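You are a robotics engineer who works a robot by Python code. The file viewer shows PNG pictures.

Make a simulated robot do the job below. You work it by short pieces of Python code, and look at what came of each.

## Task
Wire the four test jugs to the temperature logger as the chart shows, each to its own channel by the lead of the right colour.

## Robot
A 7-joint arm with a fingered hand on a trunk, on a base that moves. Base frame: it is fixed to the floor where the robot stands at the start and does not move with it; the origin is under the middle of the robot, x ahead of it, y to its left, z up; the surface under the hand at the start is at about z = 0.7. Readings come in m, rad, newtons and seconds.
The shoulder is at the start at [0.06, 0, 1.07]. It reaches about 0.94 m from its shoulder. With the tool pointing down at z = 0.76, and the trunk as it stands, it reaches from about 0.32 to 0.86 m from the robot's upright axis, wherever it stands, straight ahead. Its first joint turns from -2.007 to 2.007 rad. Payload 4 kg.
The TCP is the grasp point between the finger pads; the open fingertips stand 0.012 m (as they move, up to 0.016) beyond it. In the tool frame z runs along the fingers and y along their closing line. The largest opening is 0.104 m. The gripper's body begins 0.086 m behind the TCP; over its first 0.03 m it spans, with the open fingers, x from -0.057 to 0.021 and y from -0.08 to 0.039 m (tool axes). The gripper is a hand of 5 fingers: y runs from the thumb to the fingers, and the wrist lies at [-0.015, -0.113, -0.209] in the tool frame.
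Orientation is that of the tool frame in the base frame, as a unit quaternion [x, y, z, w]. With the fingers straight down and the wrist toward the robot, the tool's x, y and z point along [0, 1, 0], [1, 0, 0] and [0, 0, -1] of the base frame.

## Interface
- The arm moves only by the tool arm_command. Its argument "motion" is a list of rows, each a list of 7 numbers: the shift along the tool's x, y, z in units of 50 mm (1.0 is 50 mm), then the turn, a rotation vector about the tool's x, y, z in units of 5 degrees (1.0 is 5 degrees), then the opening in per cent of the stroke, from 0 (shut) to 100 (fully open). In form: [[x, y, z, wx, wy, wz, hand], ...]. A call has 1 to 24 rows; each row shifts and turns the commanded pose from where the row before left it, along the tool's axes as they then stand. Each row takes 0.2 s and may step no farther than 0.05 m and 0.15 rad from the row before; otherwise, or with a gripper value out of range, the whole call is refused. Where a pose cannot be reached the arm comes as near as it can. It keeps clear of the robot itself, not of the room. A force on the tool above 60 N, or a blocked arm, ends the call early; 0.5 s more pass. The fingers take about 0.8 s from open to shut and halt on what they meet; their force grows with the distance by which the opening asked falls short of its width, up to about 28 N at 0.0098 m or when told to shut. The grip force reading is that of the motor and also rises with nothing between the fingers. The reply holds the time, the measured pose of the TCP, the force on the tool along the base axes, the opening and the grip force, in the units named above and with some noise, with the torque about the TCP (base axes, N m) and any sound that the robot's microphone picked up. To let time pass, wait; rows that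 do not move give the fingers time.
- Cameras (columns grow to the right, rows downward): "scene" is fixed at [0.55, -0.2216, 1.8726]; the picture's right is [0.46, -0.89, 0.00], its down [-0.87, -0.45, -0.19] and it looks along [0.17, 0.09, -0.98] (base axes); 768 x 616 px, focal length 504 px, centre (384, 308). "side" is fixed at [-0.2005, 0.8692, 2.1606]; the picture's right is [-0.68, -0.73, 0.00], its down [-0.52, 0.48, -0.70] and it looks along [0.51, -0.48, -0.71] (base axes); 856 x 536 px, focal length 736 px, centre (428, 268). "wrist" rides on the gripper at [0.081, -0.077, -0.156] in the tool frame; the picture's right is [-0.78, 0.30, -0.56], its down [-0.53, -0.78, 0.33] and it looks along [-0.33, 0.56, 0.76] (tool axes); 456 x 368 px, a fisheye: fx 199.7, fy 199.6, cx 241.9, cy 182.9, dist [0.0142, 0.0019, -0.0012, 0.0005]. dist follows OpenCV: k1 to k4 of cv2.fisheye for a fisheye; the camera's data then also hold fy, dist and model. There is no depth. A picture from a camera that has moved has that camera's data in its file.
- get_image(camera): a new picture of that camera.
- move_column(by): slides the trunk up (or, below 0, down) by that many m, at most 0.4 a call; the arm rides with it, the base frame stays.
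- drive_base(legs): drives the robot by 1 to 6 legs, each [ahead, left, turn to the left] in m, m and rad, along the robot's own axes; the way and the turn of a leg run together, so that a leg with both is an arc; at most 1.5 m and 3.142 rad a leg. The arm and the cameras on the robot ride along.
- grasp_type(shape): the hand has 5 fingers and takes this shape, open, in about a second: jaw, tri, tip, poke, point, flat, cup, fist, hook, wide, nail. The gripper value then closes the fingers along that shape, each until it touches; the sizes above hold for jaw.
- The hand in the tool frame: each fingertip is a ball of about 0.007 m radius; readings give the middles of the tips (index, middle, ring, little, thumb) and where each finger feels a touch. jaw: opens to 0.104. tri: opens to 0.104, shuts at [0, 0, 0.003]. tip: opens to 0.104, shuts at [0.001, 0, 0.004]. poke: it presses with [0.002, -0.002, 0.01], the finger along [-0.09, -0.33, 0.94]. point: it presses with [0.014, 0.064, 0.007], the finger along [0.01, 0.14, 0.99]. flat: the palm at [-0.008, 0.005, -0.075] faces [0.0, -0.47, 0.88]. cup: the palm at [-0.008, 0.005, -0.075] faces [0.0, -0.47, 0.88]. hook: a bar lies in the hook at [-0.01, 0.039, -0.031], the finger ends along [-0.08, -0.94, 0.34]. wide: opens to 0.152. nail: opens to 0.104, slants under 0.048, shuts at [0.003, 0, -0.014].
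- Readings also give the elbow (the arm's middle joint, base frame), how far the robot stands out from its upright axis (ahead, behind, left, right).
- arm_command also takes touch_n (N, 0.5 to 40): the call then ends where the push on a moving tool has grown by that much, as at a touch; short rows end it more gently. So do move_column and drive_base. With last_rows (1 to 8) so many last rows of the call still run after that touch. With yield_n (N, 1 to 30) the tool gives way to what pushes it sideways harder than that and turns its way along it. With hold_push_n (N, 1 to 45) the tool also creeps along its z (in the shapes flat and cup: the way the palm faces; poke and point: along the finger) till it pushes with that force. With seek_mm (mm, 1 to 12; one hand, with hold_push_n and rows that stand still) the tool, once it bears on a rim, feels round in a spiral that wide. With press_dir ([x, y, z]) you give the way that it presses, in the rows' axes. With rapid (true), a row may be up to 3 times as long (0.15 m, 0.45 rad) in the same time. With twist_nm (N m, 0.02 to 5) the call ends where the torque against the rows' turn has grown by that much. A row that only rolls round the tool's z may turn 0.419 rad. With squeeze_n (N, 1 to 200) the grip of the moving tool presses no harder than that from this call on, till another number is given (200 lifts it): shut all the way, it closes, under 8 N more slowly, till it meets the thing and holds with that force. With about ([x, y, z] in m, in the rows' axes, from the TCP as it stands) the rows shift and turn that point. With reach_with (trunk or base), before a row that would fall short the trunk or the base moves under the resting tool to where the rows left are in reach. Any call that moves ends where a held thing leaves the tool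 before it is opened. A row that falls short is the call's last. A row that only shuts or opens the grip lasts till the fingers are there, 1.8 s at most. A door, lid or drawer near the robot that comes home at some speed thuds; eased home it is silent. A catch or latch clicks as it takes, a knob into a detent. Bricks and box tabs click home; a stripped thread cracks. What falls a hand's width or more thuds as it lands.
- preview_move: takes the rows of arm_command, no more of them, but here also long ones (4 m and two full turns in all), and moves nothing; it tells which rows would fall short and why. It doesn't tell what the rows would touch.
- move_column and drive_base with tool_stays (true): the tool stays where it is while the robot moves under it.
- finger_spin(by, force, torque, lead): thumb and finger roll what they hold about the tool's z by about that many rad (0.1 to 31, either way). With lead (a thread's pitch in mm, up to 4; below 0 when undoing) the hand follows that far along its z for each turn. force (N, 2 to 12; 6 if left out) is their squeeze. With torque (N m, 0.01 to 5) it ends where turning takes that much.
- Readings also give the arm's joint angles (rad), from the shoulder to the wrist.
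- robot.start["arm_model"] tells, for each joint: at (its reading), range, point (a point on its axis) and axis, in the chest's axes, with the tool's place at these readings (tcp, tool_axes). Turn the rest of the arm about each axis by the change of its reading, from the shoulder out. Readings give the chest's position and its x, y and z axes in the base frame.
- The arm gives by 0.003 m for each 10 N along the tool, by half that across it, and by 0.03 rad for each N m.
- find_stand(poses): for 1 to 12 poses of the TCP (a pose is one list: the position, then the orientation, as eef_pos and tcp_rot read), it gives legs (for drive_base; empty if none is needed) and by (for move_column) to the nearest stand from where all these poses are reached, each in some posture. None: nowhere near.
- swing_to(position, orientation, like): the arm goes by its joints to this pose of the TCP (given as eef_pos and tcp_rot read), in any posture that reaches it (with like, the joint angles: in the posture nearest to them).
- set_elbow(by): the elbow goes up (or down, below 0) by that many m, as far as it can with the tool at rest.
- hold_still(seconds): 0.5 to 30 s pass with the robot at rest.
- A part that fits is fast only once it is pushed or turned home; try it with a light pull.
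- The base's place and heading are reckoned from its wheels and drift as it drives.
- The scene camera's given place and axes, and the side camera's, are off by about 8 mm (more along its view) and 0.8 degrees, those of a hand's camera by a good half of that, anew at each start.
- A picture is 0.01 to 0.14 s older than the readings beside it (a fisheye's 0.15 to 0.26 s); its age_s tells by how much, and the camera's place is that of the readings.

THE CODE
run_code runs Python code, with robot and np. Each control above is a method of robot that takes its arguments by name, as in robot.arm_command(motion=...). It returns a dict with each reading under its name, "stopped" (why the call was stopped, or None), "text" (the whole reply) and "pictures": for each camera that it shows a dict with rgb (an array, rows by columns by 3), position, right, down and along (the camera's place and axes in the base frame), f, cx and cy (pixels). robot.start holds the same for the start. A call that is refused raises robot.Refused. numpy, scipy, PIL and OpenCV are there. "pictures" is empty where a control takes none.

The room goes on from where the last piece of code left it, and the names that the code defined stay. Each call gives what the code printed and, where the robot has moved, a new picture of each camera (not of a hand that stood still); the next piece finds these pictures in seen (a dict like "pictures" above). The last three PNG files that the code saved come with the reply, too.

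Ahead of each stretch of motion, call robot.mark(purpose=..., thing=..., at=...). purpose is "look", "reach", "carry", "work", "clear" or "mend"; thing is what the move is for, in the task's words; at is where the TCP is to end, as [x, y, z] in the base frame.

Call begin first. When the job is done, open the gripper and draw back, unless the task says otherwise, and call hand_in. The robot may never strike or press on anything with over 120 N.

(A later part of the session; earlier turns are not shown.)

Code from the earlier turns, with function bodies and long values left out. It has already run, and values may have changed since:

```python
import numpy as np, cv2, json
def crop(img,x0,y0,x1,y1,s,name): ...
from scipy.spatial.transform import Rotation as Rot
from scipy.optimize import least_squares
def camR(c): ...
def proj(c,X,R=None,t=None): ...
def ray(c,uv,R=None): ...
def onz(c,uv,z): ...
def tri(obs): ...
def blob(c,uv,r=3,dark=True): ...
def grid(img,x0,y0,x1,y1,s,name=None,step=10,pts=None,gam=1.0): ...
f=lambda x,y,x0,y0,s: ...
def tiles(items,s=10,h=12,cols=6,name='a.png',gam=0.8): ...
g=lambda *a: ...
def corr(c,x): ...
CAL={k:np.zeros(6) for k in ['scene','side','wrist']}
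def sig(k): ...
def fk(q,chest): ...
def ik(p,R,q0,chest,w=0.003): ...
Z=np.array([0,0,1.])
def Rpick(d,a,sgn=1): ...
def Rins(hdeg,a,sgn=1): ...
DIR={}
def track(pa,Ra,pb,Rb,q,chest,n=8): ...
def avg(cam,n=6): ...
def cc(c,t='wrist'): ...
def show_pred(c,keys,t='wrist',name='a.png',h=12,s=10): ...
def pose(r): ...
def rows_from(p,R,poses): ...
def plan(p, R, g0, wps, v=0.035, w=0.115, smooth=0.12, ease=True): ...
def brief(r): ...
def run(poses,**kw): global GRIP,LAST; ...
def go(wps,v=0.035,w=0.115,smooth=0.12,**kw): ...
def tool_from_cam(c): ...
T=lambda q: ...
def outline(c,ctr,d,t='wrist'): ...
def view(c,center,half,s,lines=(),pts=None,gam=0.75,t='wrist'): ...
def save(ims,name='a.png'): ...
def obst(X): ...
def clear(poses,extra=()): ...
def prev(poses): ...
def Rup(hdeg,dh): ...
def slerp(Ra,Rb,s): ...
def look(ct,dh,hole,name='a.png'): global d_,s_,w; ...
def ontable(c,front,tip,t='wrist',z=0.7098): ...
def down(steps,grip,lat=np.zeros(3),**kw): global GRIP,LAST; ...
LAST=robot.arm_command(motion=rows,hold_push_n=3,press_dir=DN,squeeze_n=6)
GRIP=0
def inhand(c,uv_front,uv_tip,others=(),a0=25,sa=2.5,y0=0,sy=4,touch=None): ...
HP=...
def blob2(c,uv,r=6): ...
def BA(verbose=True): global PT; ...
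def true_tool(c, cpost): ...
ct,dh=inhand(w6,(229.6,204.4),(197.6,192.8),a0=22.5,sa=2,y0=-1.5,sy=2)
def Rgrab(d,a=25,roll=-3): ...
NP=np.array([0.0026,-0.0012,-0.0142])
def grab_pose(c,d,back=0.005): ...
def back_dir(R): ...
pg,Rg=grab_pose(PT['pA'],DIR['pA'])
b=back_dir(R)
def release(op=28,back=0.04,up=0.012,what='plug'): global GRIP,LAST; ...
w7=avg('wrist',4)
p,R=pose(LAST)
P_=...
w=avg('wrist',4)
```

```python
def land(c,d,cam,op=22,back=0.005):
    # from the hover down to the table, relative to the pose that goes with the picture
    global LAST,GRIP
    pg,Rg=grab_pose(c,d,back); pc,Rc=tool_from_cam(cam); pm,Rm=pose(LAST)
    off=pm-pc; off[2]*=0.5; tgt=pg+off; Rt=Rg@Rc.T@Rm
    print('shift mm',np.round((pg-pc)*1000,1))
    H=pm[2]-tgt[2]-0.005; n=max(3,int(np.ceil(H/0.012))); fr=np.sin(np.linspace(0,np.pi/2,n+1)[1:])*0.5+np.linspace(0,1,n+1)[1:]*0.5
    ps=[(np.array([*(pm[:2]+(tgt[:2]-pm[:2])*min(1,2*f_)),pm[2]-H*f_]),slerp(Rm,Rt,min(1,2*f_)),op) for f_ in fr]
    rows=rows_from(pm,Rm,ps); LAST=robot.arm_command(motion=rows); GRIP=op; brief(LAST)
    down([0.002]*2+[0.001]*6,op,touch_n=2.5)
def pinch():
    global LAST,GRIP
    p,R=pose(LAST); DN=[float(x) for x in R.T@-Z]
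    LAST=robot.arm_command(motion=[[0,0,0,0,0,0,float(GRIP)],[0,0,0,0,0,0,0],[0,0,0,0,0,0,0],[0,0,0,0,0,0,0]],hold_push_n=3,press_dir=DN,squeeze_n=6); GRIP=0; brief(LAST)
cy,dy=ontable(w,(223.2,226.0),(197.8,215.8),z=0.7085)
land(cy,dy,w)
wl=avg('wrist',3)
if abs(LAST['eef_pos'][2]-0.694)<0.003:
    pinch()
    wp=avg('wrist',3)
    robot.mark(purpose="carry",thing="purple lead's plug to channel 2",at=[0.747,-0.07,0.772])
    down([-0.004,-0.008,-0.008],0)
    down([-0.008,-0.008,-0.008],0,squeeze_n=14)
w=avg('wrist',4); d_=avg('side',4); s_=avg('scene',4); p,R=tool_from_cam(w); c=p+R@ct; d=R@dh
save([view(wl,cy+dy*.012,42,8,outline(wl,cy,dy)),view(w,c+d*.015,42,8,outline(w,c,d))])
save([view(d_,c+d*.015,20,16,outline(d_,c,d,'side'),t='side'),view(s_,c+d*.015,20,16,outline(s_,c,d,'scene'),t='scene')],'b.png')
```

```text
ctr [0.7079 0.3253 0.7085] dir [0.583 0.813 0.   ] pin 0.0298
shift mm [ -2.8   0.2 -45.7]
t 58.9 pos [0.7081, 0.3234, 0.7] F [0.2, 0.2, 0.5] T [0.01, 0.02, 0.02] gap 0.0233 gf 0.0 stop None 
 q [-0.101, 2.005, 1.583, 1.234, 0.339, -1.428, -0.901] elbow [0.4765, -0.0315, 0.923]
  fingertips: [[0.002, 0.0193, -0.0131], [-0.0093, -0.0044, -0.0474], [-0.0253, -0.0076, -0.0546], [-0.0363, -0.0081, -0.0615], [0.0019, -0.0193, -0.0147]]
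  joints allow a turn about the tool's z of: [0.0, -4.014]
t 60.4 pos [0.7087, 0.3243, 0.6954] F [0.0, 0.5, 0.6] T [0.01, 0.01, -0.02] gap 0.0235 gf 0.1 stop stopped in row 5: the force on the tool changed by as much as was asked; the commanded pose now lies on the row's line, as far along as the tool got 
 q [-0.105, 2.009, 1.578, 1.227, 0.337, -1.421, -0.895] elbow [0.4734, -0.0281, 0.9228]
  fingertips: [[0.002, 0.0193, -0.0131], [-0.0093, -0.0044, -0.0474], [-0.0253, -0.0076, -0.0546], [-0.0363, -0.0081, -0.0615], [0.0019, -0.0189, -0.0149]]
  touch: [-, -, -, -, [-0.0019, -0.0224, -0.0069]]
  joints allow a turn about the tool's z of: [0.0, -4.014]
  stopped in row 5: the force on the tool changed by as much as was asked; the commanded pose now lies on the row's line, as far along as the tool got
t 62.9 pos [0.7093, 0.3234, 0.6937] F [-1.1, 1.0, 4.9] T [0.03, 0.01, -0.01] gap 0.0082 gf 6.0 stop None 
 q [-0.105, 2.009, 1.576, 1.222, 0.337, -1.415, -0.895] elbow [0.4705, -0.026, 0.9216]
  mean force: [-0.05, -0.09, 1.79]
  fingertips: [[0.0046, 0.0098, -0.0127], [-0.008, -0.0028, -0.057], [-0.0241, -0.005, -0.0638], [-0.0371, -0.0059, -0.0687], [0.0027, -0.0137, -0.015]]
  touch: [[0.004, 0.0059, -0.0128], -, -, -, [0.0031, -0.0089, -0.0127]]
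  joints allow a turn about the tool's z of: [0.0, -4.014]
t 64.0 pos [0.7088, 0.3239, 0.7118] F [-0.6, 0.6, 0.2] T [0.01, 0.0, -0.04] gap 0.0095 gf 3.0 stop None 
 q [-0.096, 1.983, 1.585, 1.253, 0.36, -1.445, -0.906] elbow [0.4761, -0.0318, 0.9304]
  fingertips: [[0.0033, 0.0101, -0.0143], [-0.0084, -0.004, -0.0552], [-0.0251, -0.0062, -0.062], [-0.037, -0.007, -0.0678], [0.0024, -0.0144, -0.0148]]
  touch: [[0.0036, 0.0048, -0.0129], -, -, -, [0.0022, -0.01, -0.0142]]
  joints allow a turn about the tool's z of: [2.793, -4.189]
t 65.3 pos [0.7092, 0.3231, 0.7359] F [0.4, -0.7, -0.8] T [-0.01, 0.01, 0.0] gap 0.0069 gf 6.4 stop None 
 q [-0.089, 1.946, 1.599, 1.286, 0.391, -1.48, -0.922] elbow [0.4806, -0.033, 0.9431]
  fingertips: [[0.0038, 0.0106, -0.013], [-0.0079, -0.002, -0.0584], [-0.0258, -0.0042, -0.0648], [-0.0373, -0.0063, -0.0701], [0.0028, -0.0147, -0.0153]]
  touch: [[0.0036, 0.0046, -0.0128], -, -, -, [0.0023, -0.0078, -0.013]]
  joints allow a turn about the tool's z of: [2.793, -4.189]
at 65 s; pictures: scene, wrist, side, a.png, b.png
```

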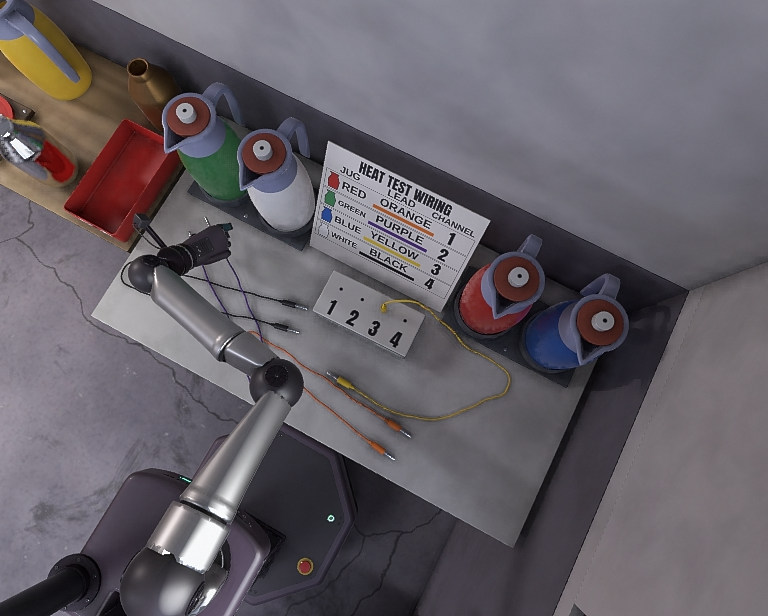

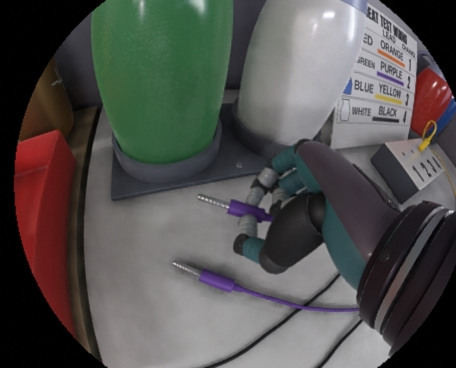

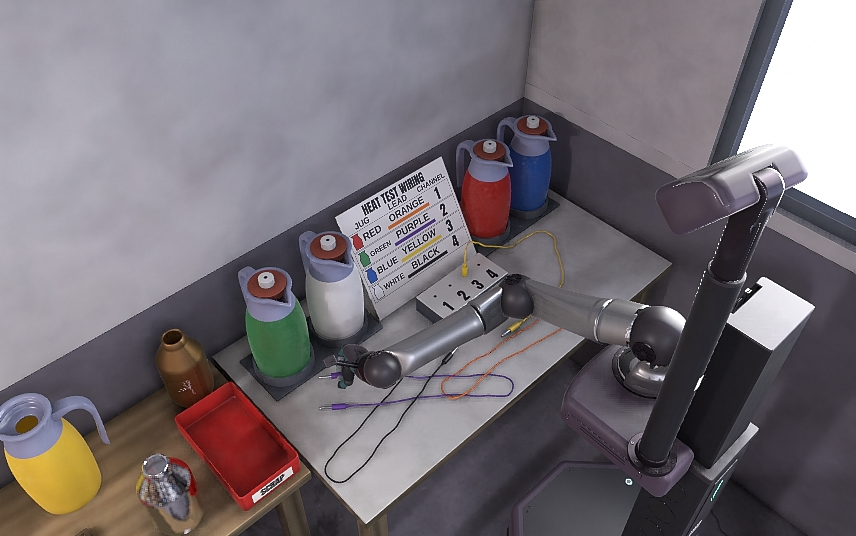

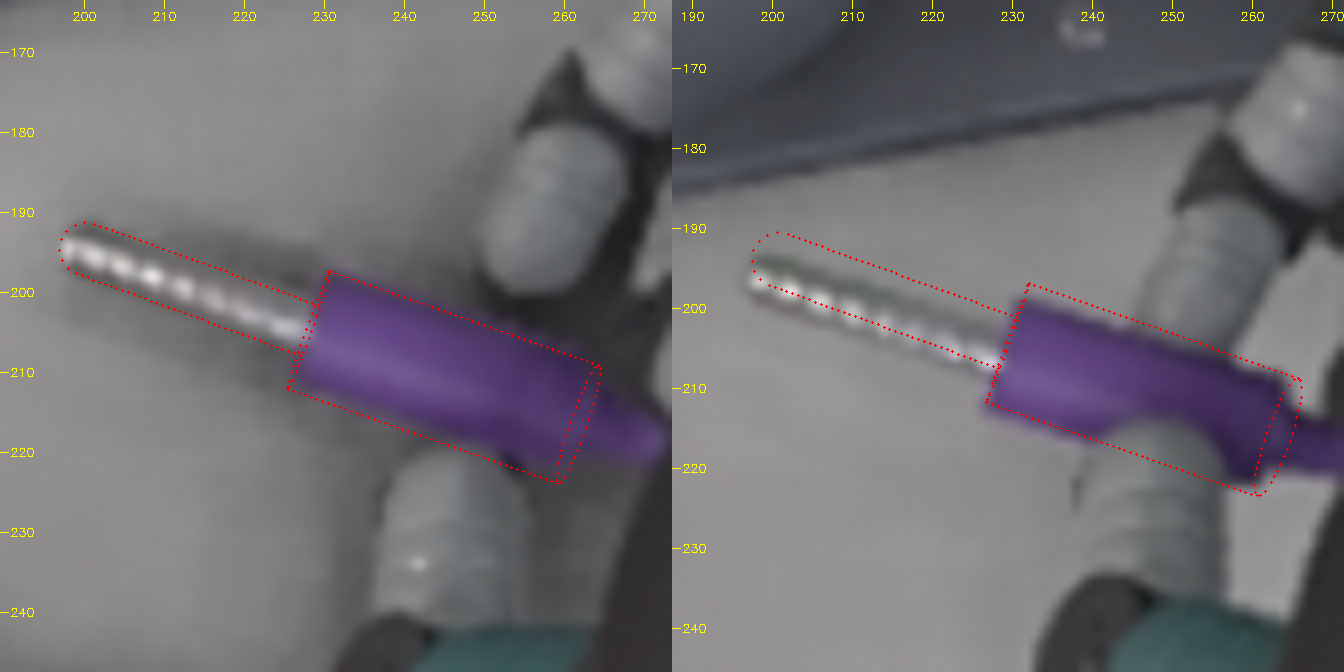

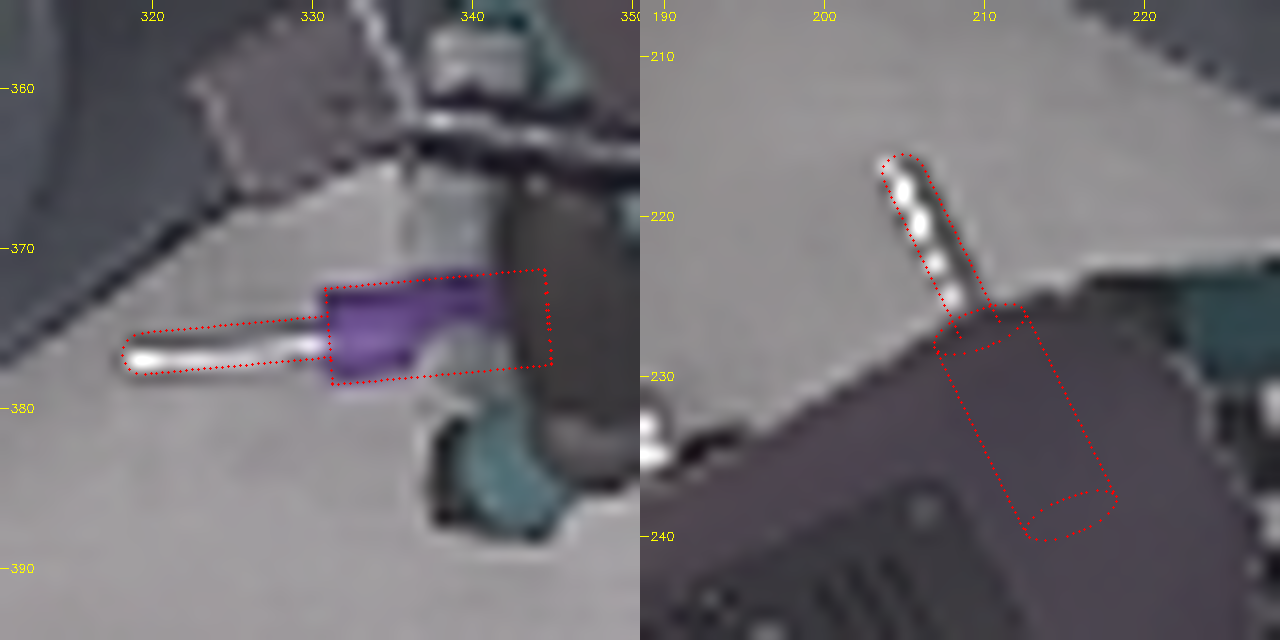

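```python
TOUCH=np.array([0.003,-0.0015,-0.0132])
ct,dh=inhand(w,(229.0,205.7),(196.6,195.6),[('side',d_,(331.0,375.5),(318.0,376.9)),('scene',s_,(209.4,227.0),(204.3,216.0))],a0=23.5,sa=2,y0=-1,sy=3)
Ri=Rup(-22,dh); tipT=ct+dh*0.046
ph=PT['c2']+[0,0,0.025]-Ri@tipT
p,R=pose(LAST)
P_=plan(p,R,0,[(np.array([0.69,0.27,0.80]),slerp(R,Ri,0.15),0),(np.array([0.69,0.10,0.85]),slerp(R,Ri,0.62),0),(ph+[-0.012,0.02,0.015],slerp(R,Ri,0.97),0),(ph,Ri,0)],v=0.035,w=0.12)
clear(P_,[('tip',tipT,.003)]); prev(P_)
def neigh(p,R,keys):
    for k in keys:
        out=[]
        for nm,q,rad in HP+[('mph',[0.006,0.037,-0.028],.008),('dip',[0.003,0.028,-0.018],.008),('tph',[0.006,-0.042,-0.04],.01)]:
            X=p+R@np.array(q); dd=np.hypot(*(X-PT[k])[:2])-rad-(0.007 if X[2]-rad<PT[k][2]+0.034 else 0.003)
            if dd<0.02: out.append((nm,round(float(dd),3)))
        print(k,out)
neigh(ph-[0,0,0.057],Ri,['c3'])
robot.mark(purpose="carry",thing="purple lead's plug to channel 2",at=[float(x) for x in ph-[0,0,0.055]])
n=len(P_)*6//10
run(P_[:n])
```

```text
ctr [  5.7  -1.8 -12.1] a 23.9 ytilt -2.9 tip [47.7 -4.2  6.5] res [-0.6  0.4  0.6 -0.6 -0.   0.2  0.1  0.2 -0.6  0.4  0.6  0.1  0.8 -0.7
  1.1 -0.1  0.6]
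rows 20 near: {('tip', 'logger'): (0.021, 19)}
every row is in reach
c3 []
t 68.2 pos [0.692, 0.0975, 0.8472] F [-0.4, -0.4, 0.2] T [0.0, 0.0, 0.0] gap 0.0068 gf 5.7 stop None 
 q [0.475, 1.438, 1.143, 2.009, 0.237, -1.339, -1.759] elbow [0.4669, -0.2189, 1.119]
  fingertips: [[0.0026, 0.0096, -0.013], [-0.0083, -0.0022, -0.059], [-0.0258, -0.0042, -0.0648], [-0.0375, -0.006, -0.0705], [0.0028, -0.0147, -0.0153]]
  touch: [[0.0024, 0.0049, -0.0134], -, -, -, [0.0024, -0.0086, -0.0134]]
  joints allow a turn about the tool's z of: [0.873, -1.047]
 rows 12 err mm [-0.4 -0.6 -0.8] deg [-0.05  0.09  0.06]
at 68 s; pictures: scene, wrist, side
```

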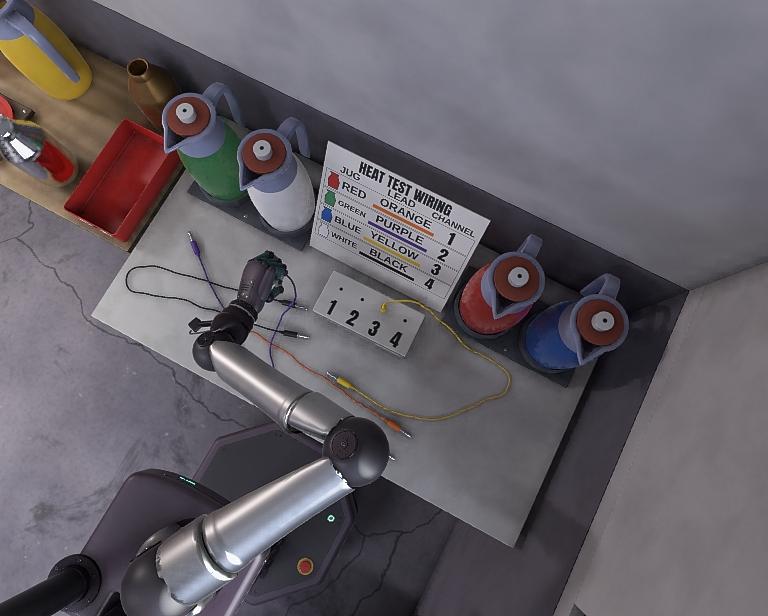

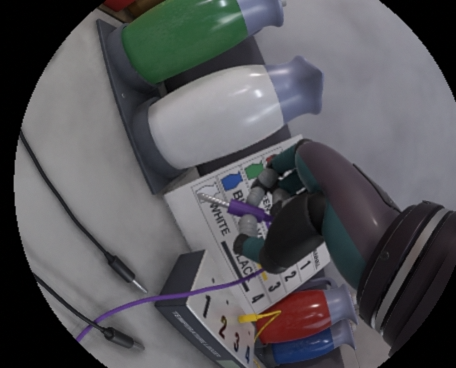

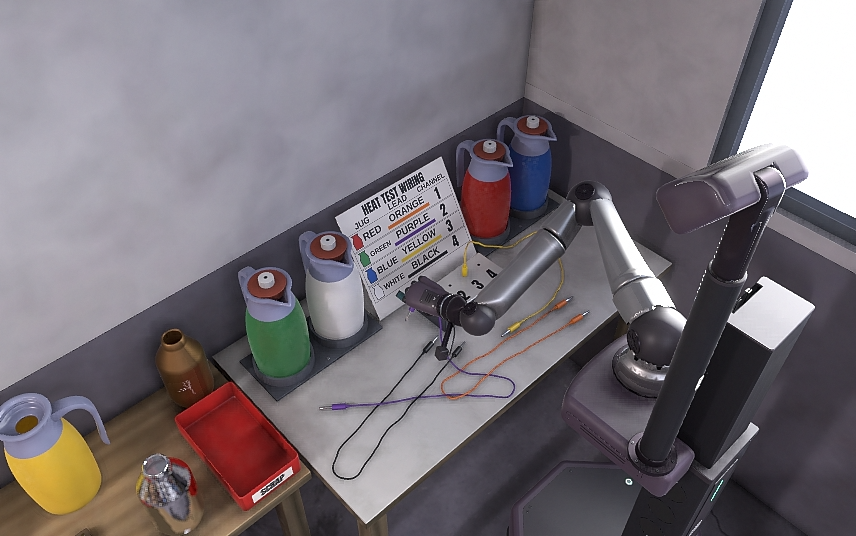

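```python
w=avg('wrist',4); d_=avg('side',4); s_=avg('scene',4)
save([grid(w['rgb'],50,240,190,368,6,gam=0.8),grid(d_['rgb'],410,320,520,410,7,gam=0.8)])
grid(s_['rgb'],220,250,330,380,8,'b.png',gam=0.8)
```

```text
at 68 s; pictures: a.png, b.png
```

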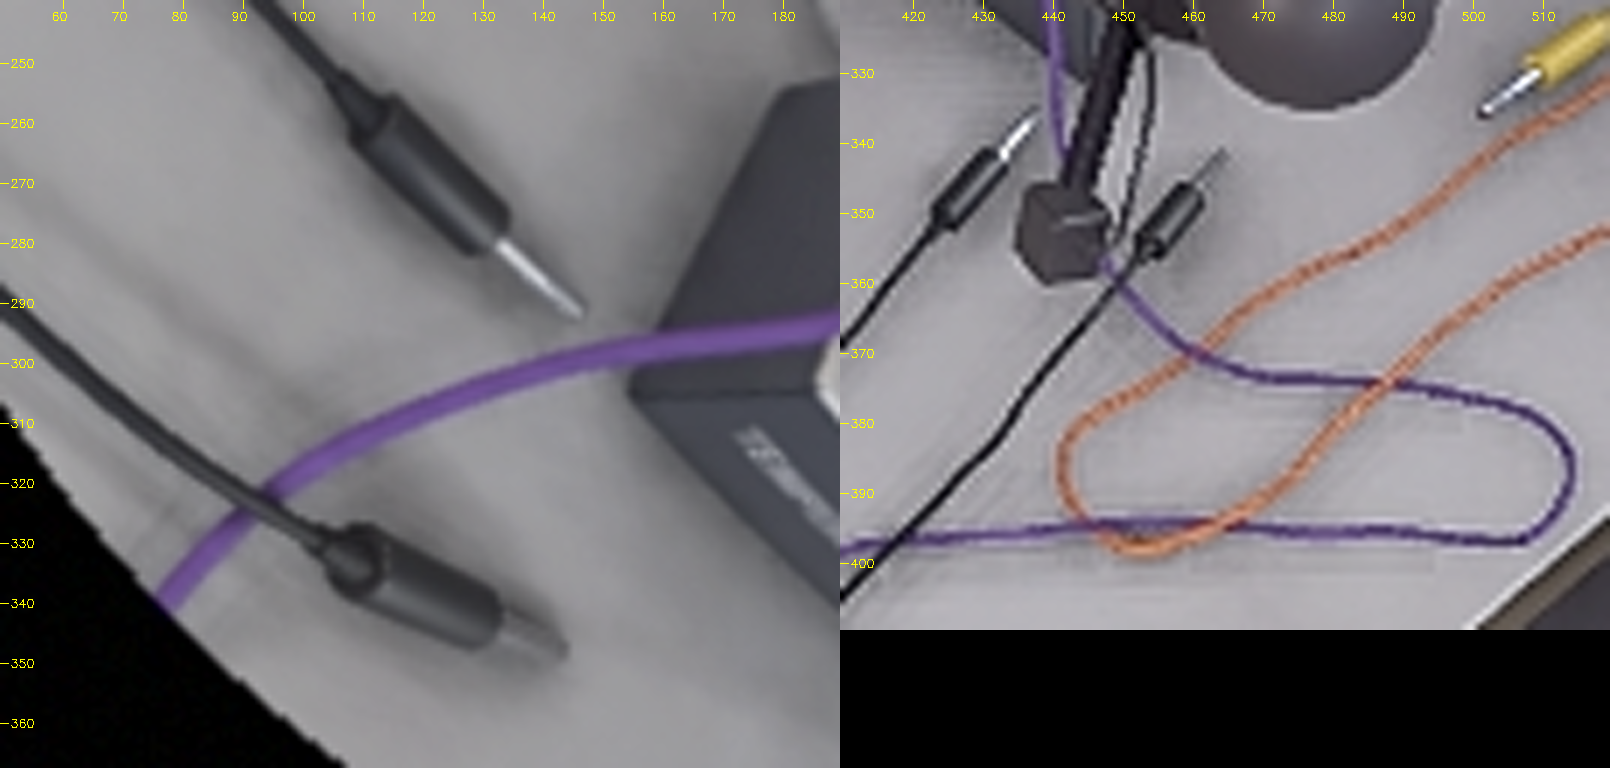

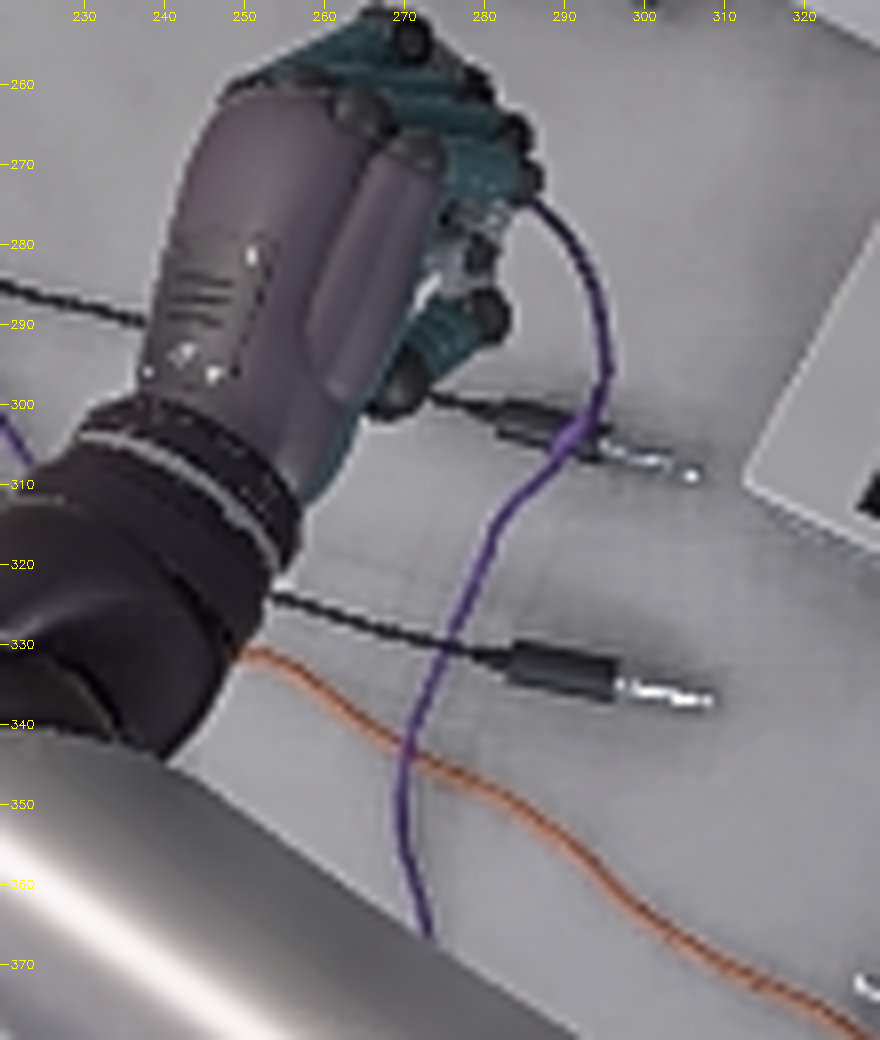

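```python
run(P_[n:])
look(ct,dh,PT['c2'])
```

```text
t 71.2 pos [0.7491, -0.0673, 0.8255] F [-0.5, 0.1, -0.5] T [-0.01, -0.03, 0.0] gap 0.0066 gf 6.1 stop None 
 q [0.819, 1.278, 0.808, 1.913, -0.499, -0.735, -1.92] elbow [0.3907, -0.3053, 1.1698]
  fingertips: [[0.0041, 0.0103, -0.0134], [-0.0083, -0.0022, -0.059], [-0.0258, -0.0042, -0.0648], [-0.0375, -0.006, -0.0705], [0.0028, -0.0147, -0.0153]]
  touch: [[0.0029, 0.0042, -0.0117], -, -, -, [0.0017, -0.0083, -0.0133]]
  joints allow a turn about the tool's z of: [1.047, -4.189]
 rows 8 err mm [ 0.1  1.3 -2.3] deg [ 0.34 -0.45 -0.05]
tool [ 0.7483 -0.0702  0.8265] tip [ 0.7356 -0.0667  0.78  ] axis [ 0.008  0.005 -1.   ] tip-hole mm [-0.3 -1.3 23.7]
at 71 s; pictures: scene, wrist, side, a.png, b.png
```

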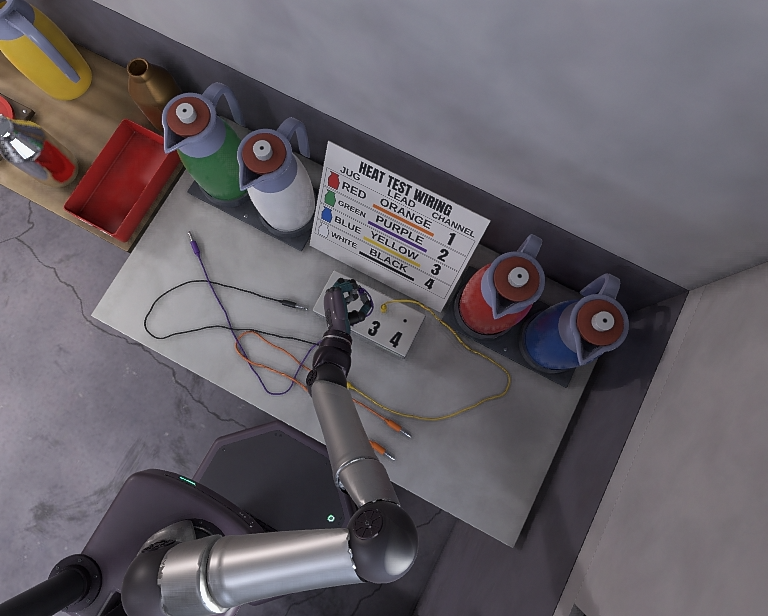

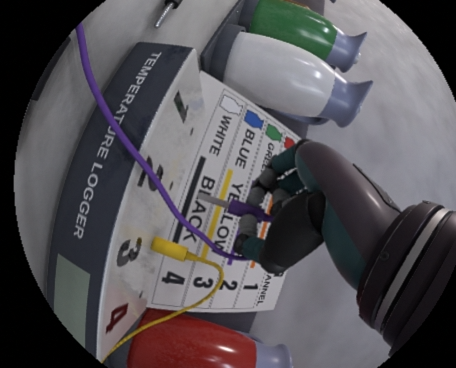

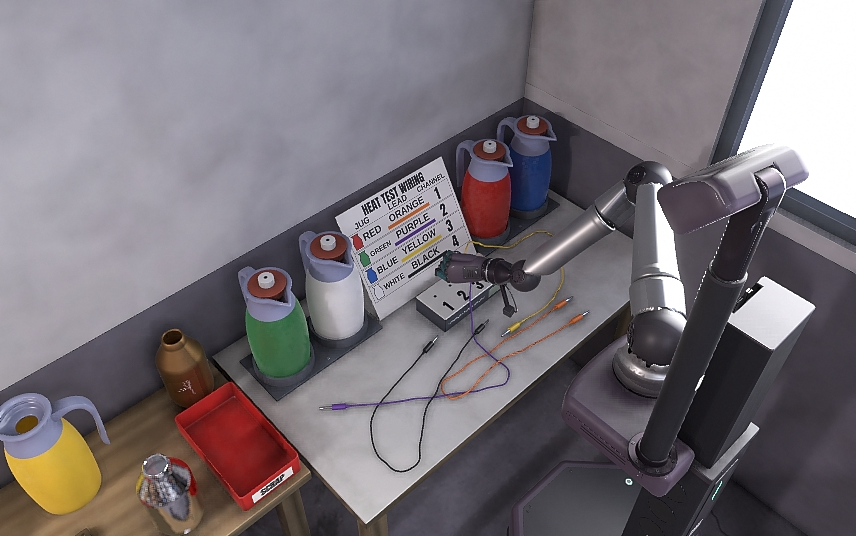

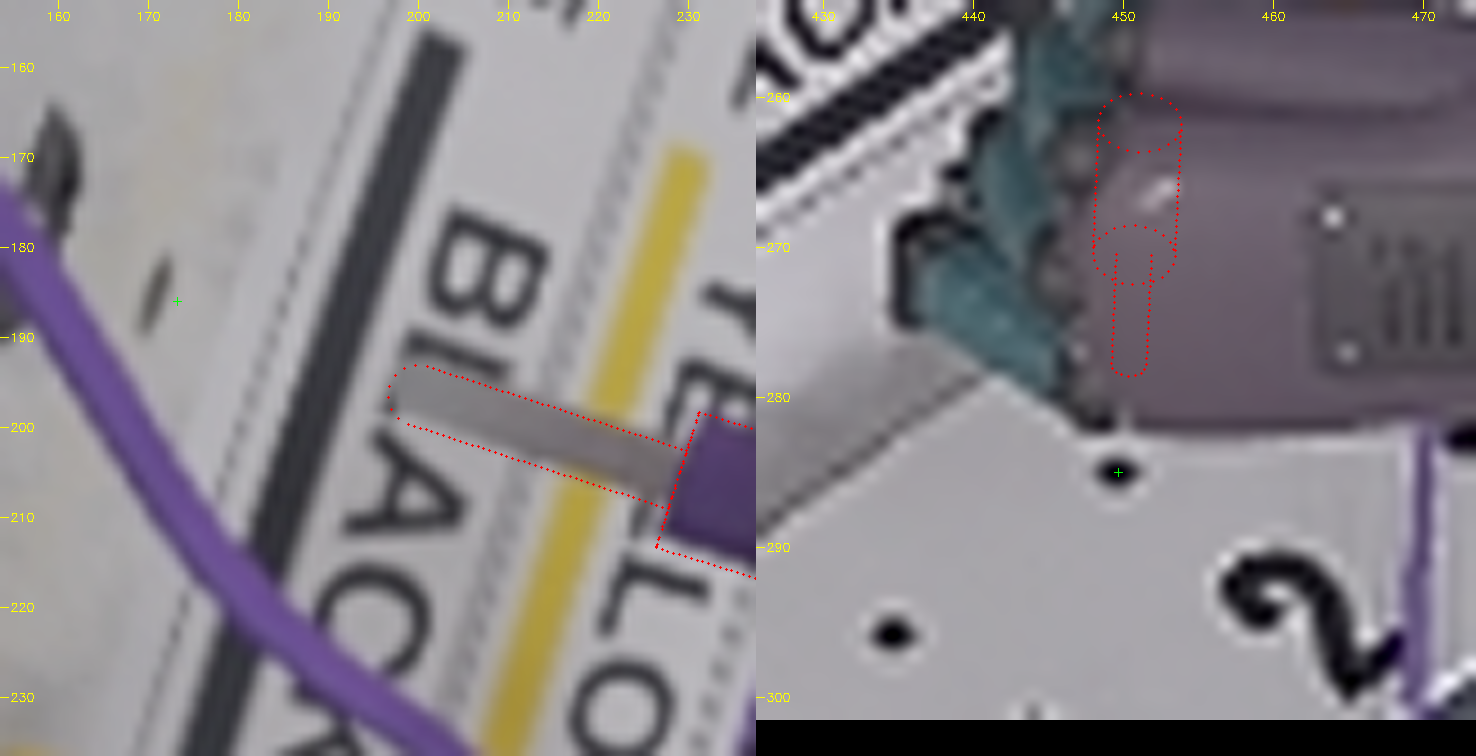

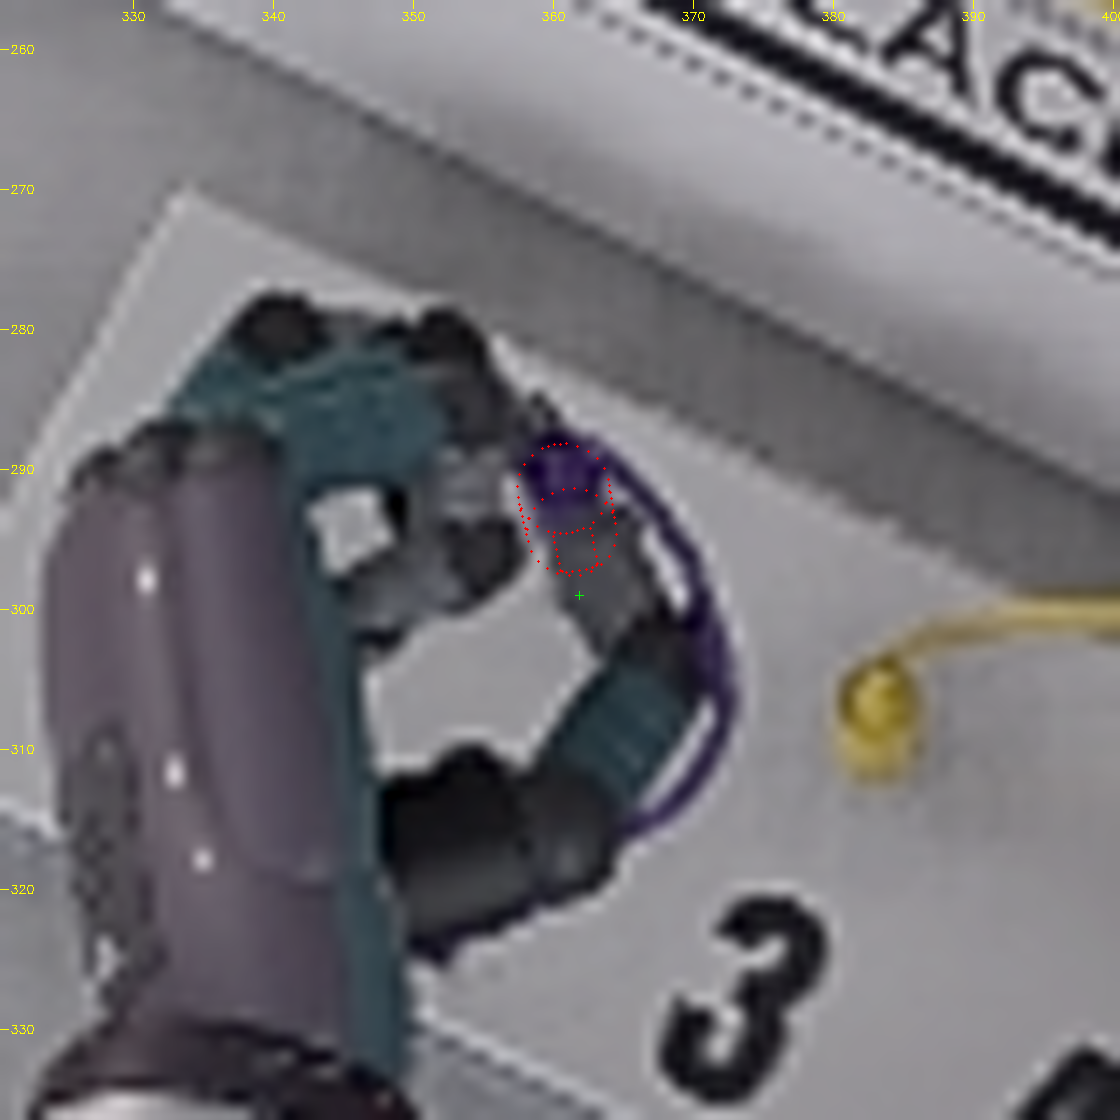

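```python
def register(c,obs,sp=0.001,sr=0.002):
    K=list(obs); X=np.array([PT[k] for k in K]); U=np.array([obs[k] for k in K])
    fun=lambda x:np.concatenate([((proj(corr(c,CAL['wrist']+x),X)-U)/0.25).ravel(),x/np.array([sp]*3+[sr]*3)])
    s=least_squares(fun,np.zeros(6),x_scale=0.001); print('reg',np.round(s.x[:3]*1000,1),np.round(np.degrees(s.x[3:]),2),np.round(s.fun[:2*len(K)]*0.25,2))
    return true_tool(c,corr(c,CAL['wrist']+s.x))
pr={k:proj(cc(w),PT[k])[0] for k in ['c1','c2','c4']}
bl={k:blob2(w,pr[k]+[-2.3,-0.6],6) for k in pr}
print({k:np.round(bl[k]-pr[k],2) for k in pr})
tiles([(k,w,bl[k]) for k in bl],h=12,s=10,cols=3)
p,R=register(w,bl)
ct,dh=inhand(w,(229.0,205.7),(196.6,195.8),a0=23.9,sa=1.5,y0=-2.9,sy=1.5)
print(p,(p+R@(ct+dh*.046)-PT['c2'])*1000,R@dh)
```

```text
{'c1': array([-2.23, -0.94]), 'c2': array([-2.43, -0.71]), 'c4': array([-2.74,  0.92])}
reg [1.2 0.5 2.4] [ 0.04  0.1  -0.  ] [ 0.08 -0.06 -0.08  0.26  0.13 -0.25]
ctr [  5.7  -1.6 -12.2] a 24.0 ytilt -3.7 tip [47.7 -4.6  6.5] res [-0.4  0.2  0.4 -0.2 -0.1 -0.1  0.2  0.1 -0.5]
[ 0.75055908 -0.06969505  0.82822925] [ 1.89360289 -1.12527509 25.40535109] [ 0.00593367 -0.0077132  -0.99995265]
at 71 s; pictures: a.png
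```

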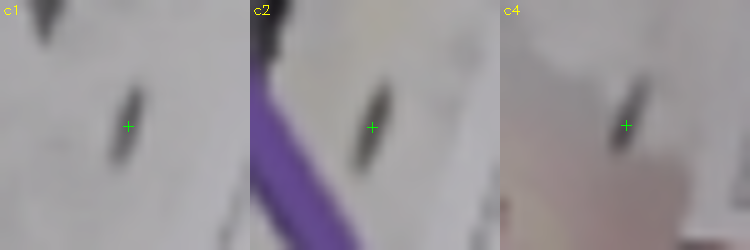

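```python
def enter(hole,p,R,lat,what):
    # down until the pin is 11 mm in; returns the depth by the readings
    global Z0
    tip=p+R@(ct+dh*.046); H=tip[2]-hole[2]; Z0=0.5*(LAST['eef_pos'][2]+p[2])-H
    robot.mark(purpose="work",thing=what,at=[float(x) for x in p+np.array([lat[0],lat[1],-H-0.03])])
    n=int(np.ceil((H-0.003)/0.0048))
    down([(H-0.003)/n]*n+[0.002]*4+[0.003]*2,0,lat=np.array([lat[0],lat[1],0]),touch_n=4.0)
    dep=Z0-LAST['eef_pos'][2]; print('depth',round(dep,4)); return dep
dep=enter(PT['c2'],p,R,(-0.0021,0.0011),"purple lead's plug into channel 2")
look(ct,dh,PT['c2'])
```

```text
t 74.0 pos [0.7457, -0.0667, 0.7926] F [0.1, -1.3, 0.5] T [-0.02, -0.01, 0.01] gap 0.0066 gf 6.3 stop None 
 q [0.801, 1.375, 0.768, 1.866, -0.562, -0.771, -1.925] elbow [0.3979, -0.3041, 1.1419]
  fingertips: [[0.0041, 0.0103, -0.0134], [-0.0083, -0.0022, -0.059], [-0.0258, -0.0042, -0.0648], [-0.0375, -0.006, -0.0705], [0.0018, -0.0136, -0.0155]]
  touch: [[0.0027, 0.0048, -0.0122], -, -, -, [0.0036, -0.008, -0.012]]
  joints allow a turn about the tool's z of: [0.873, -3.84]
depth 0.0089
tool [ 0.748  -0.0685  0.7916] tip [ 0.7351 -0.0653  0.7452] axis [ 0.002 -0.009 -1.   ] tip-hole mm [ -0.8   0.1 -11.2]
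at 74 s; pictures: scene, wrist, side, a.png, b.png
```

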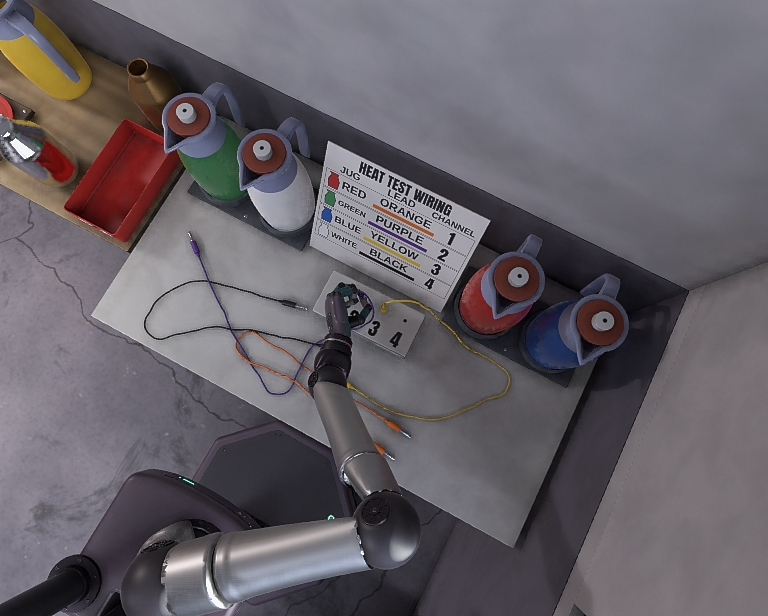

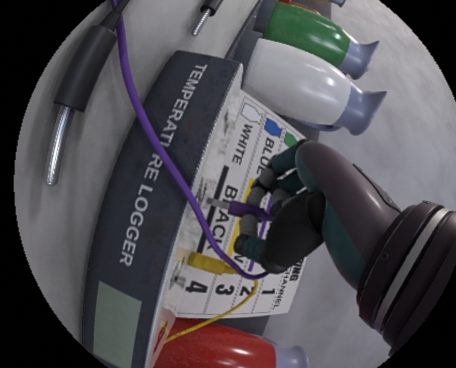

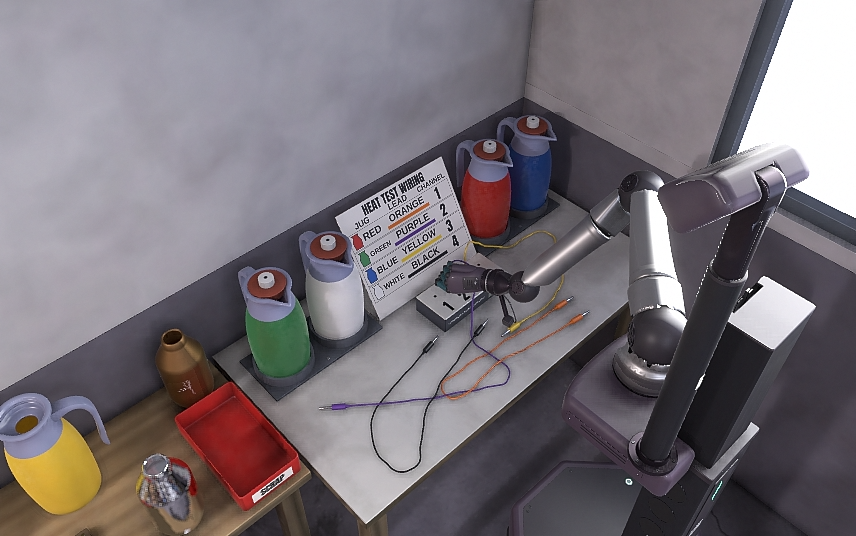

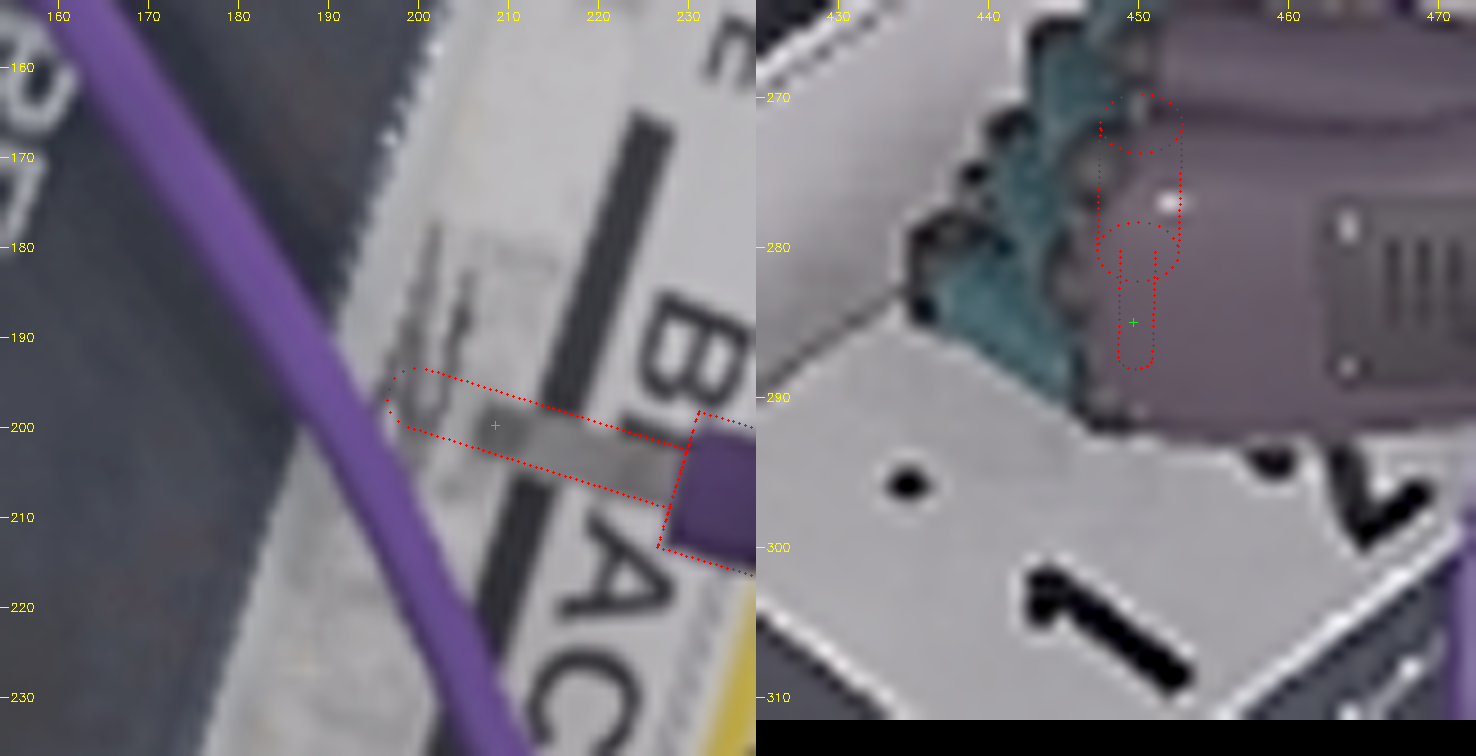

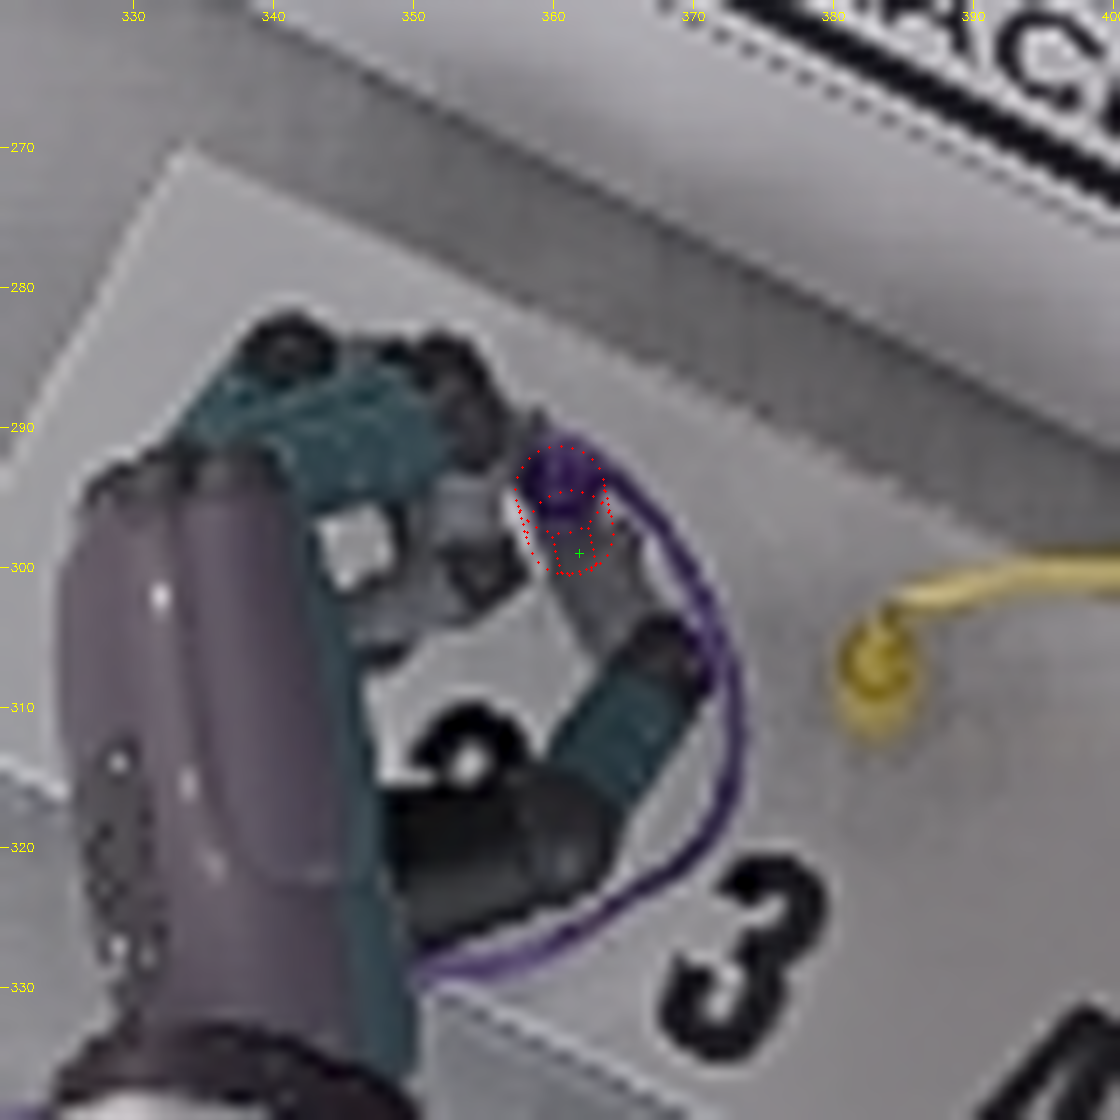

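```python
def press():
    down([0.003]*5+[0.002]*4+[0.0015]*4+[0,0],0,touch_n=21.0,squeeze_n=28)
    print('depth',round(Z0-LAST['eef_pos'][2],4))
press()
```

```text
t 77.2 pos [0.7454, -0.0678, 0.7694] F [-2.3, -2.9, 15.9] T [0.03, 0.16, 0.0] gap 0.0048 gf 27.4 stop None 
 q [0.791, 1.431, 0.749, 1.827, -0.6, -0.789, -1.92] elbow [0.3993, -0.3054, 1.1197]
  mean force: [-1.84, -1.76, 15.14]
  fingertips: [[0.003, 0.009, -0.0133], [-0.0083, -0.0022, -0.059], [-0.0258, -0.0042, -0.0648], [-0.0365, -0.0059, -0.0696], [0.0012, -0.0127, -0.0142]]
  touch: [[0.0018, 0.0045, -0.0093], -, -, -, [0.0039, -0.008, -0.0101]]
  joints allow a turn about the tool's z of: [0.698, -3.665]
  heard: snap
depth 0.0321
at 77 s; pictures: scene, wrist, side
```

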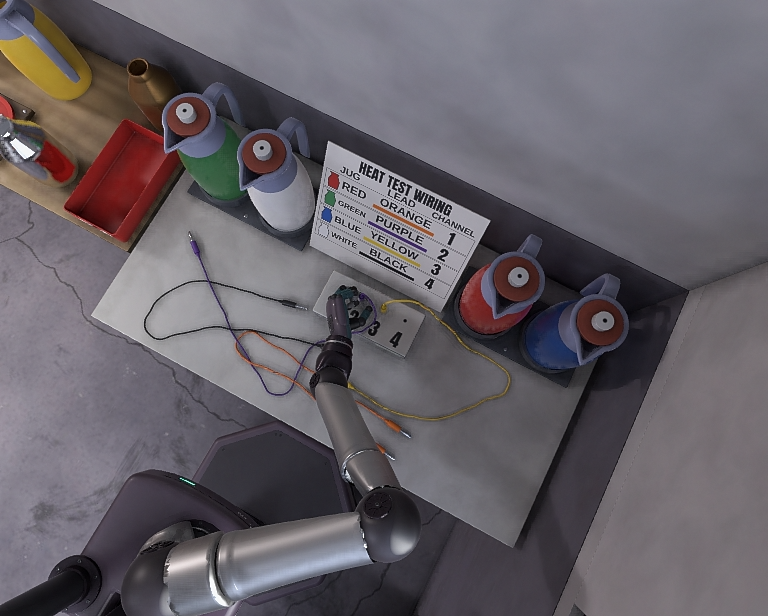

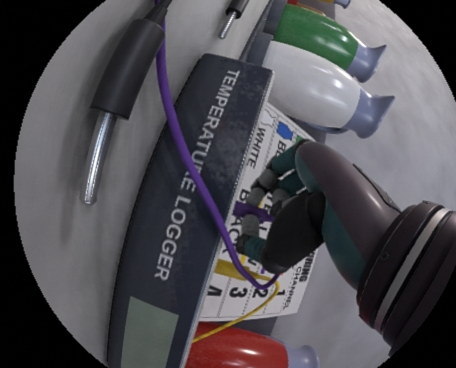

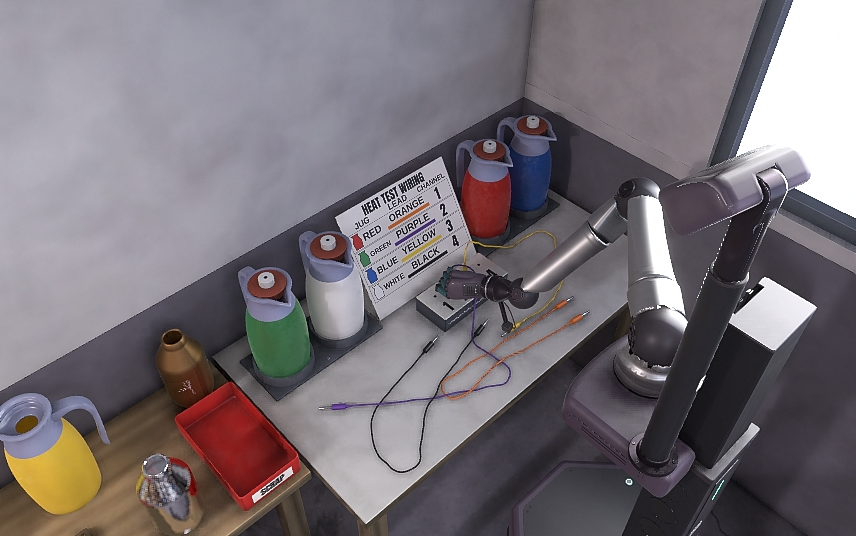

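```python
def pull(what,k=2.1):
    p,R=pose(LAST); u=(LAST['mean force'][2]+3.3)/k/1000
    robot.mark(purpose="work",thing=what+", light pull",at=[float(x) for x in p+[0,0,0.002]])
    down([-u*0.4,-u*0.35,-u*0.25,0,0],0)
pull("purple plug in channel 2")
```

```text
t 78.3 pos [0.7449, -0.0667, 0.7716] F [1.0, -1.7, -0.3] T [-0.06, -0.02, 0.02] gap 0.004 gf 28.1 stop None 
 q [0.791, 1.417, 0.747, 1.838, -0.592, -0.785, -1.918] elbow [0.4007, -0.3081, 1.1231]
  mean force: [1.26, -1.84, 0.77]
  fingertips: [[0.0026, 0.0084, -0.0123], [-0.0083, -0.0022, -0.059], [-0.0258, -0.0042, -0.0648], [-0.0365, -0.0059, -0.0696], [0.0023, -0.0123, -0.0157]]
  touch: [[0.0028, 0.0047, -0.0103], -, -, -, [0.0038, -0.009, -0.0101]]
  joints allow a turn about the tool's z of: [0.873, -3.665]
at 78 s; pictures: scene, wrist, side
```

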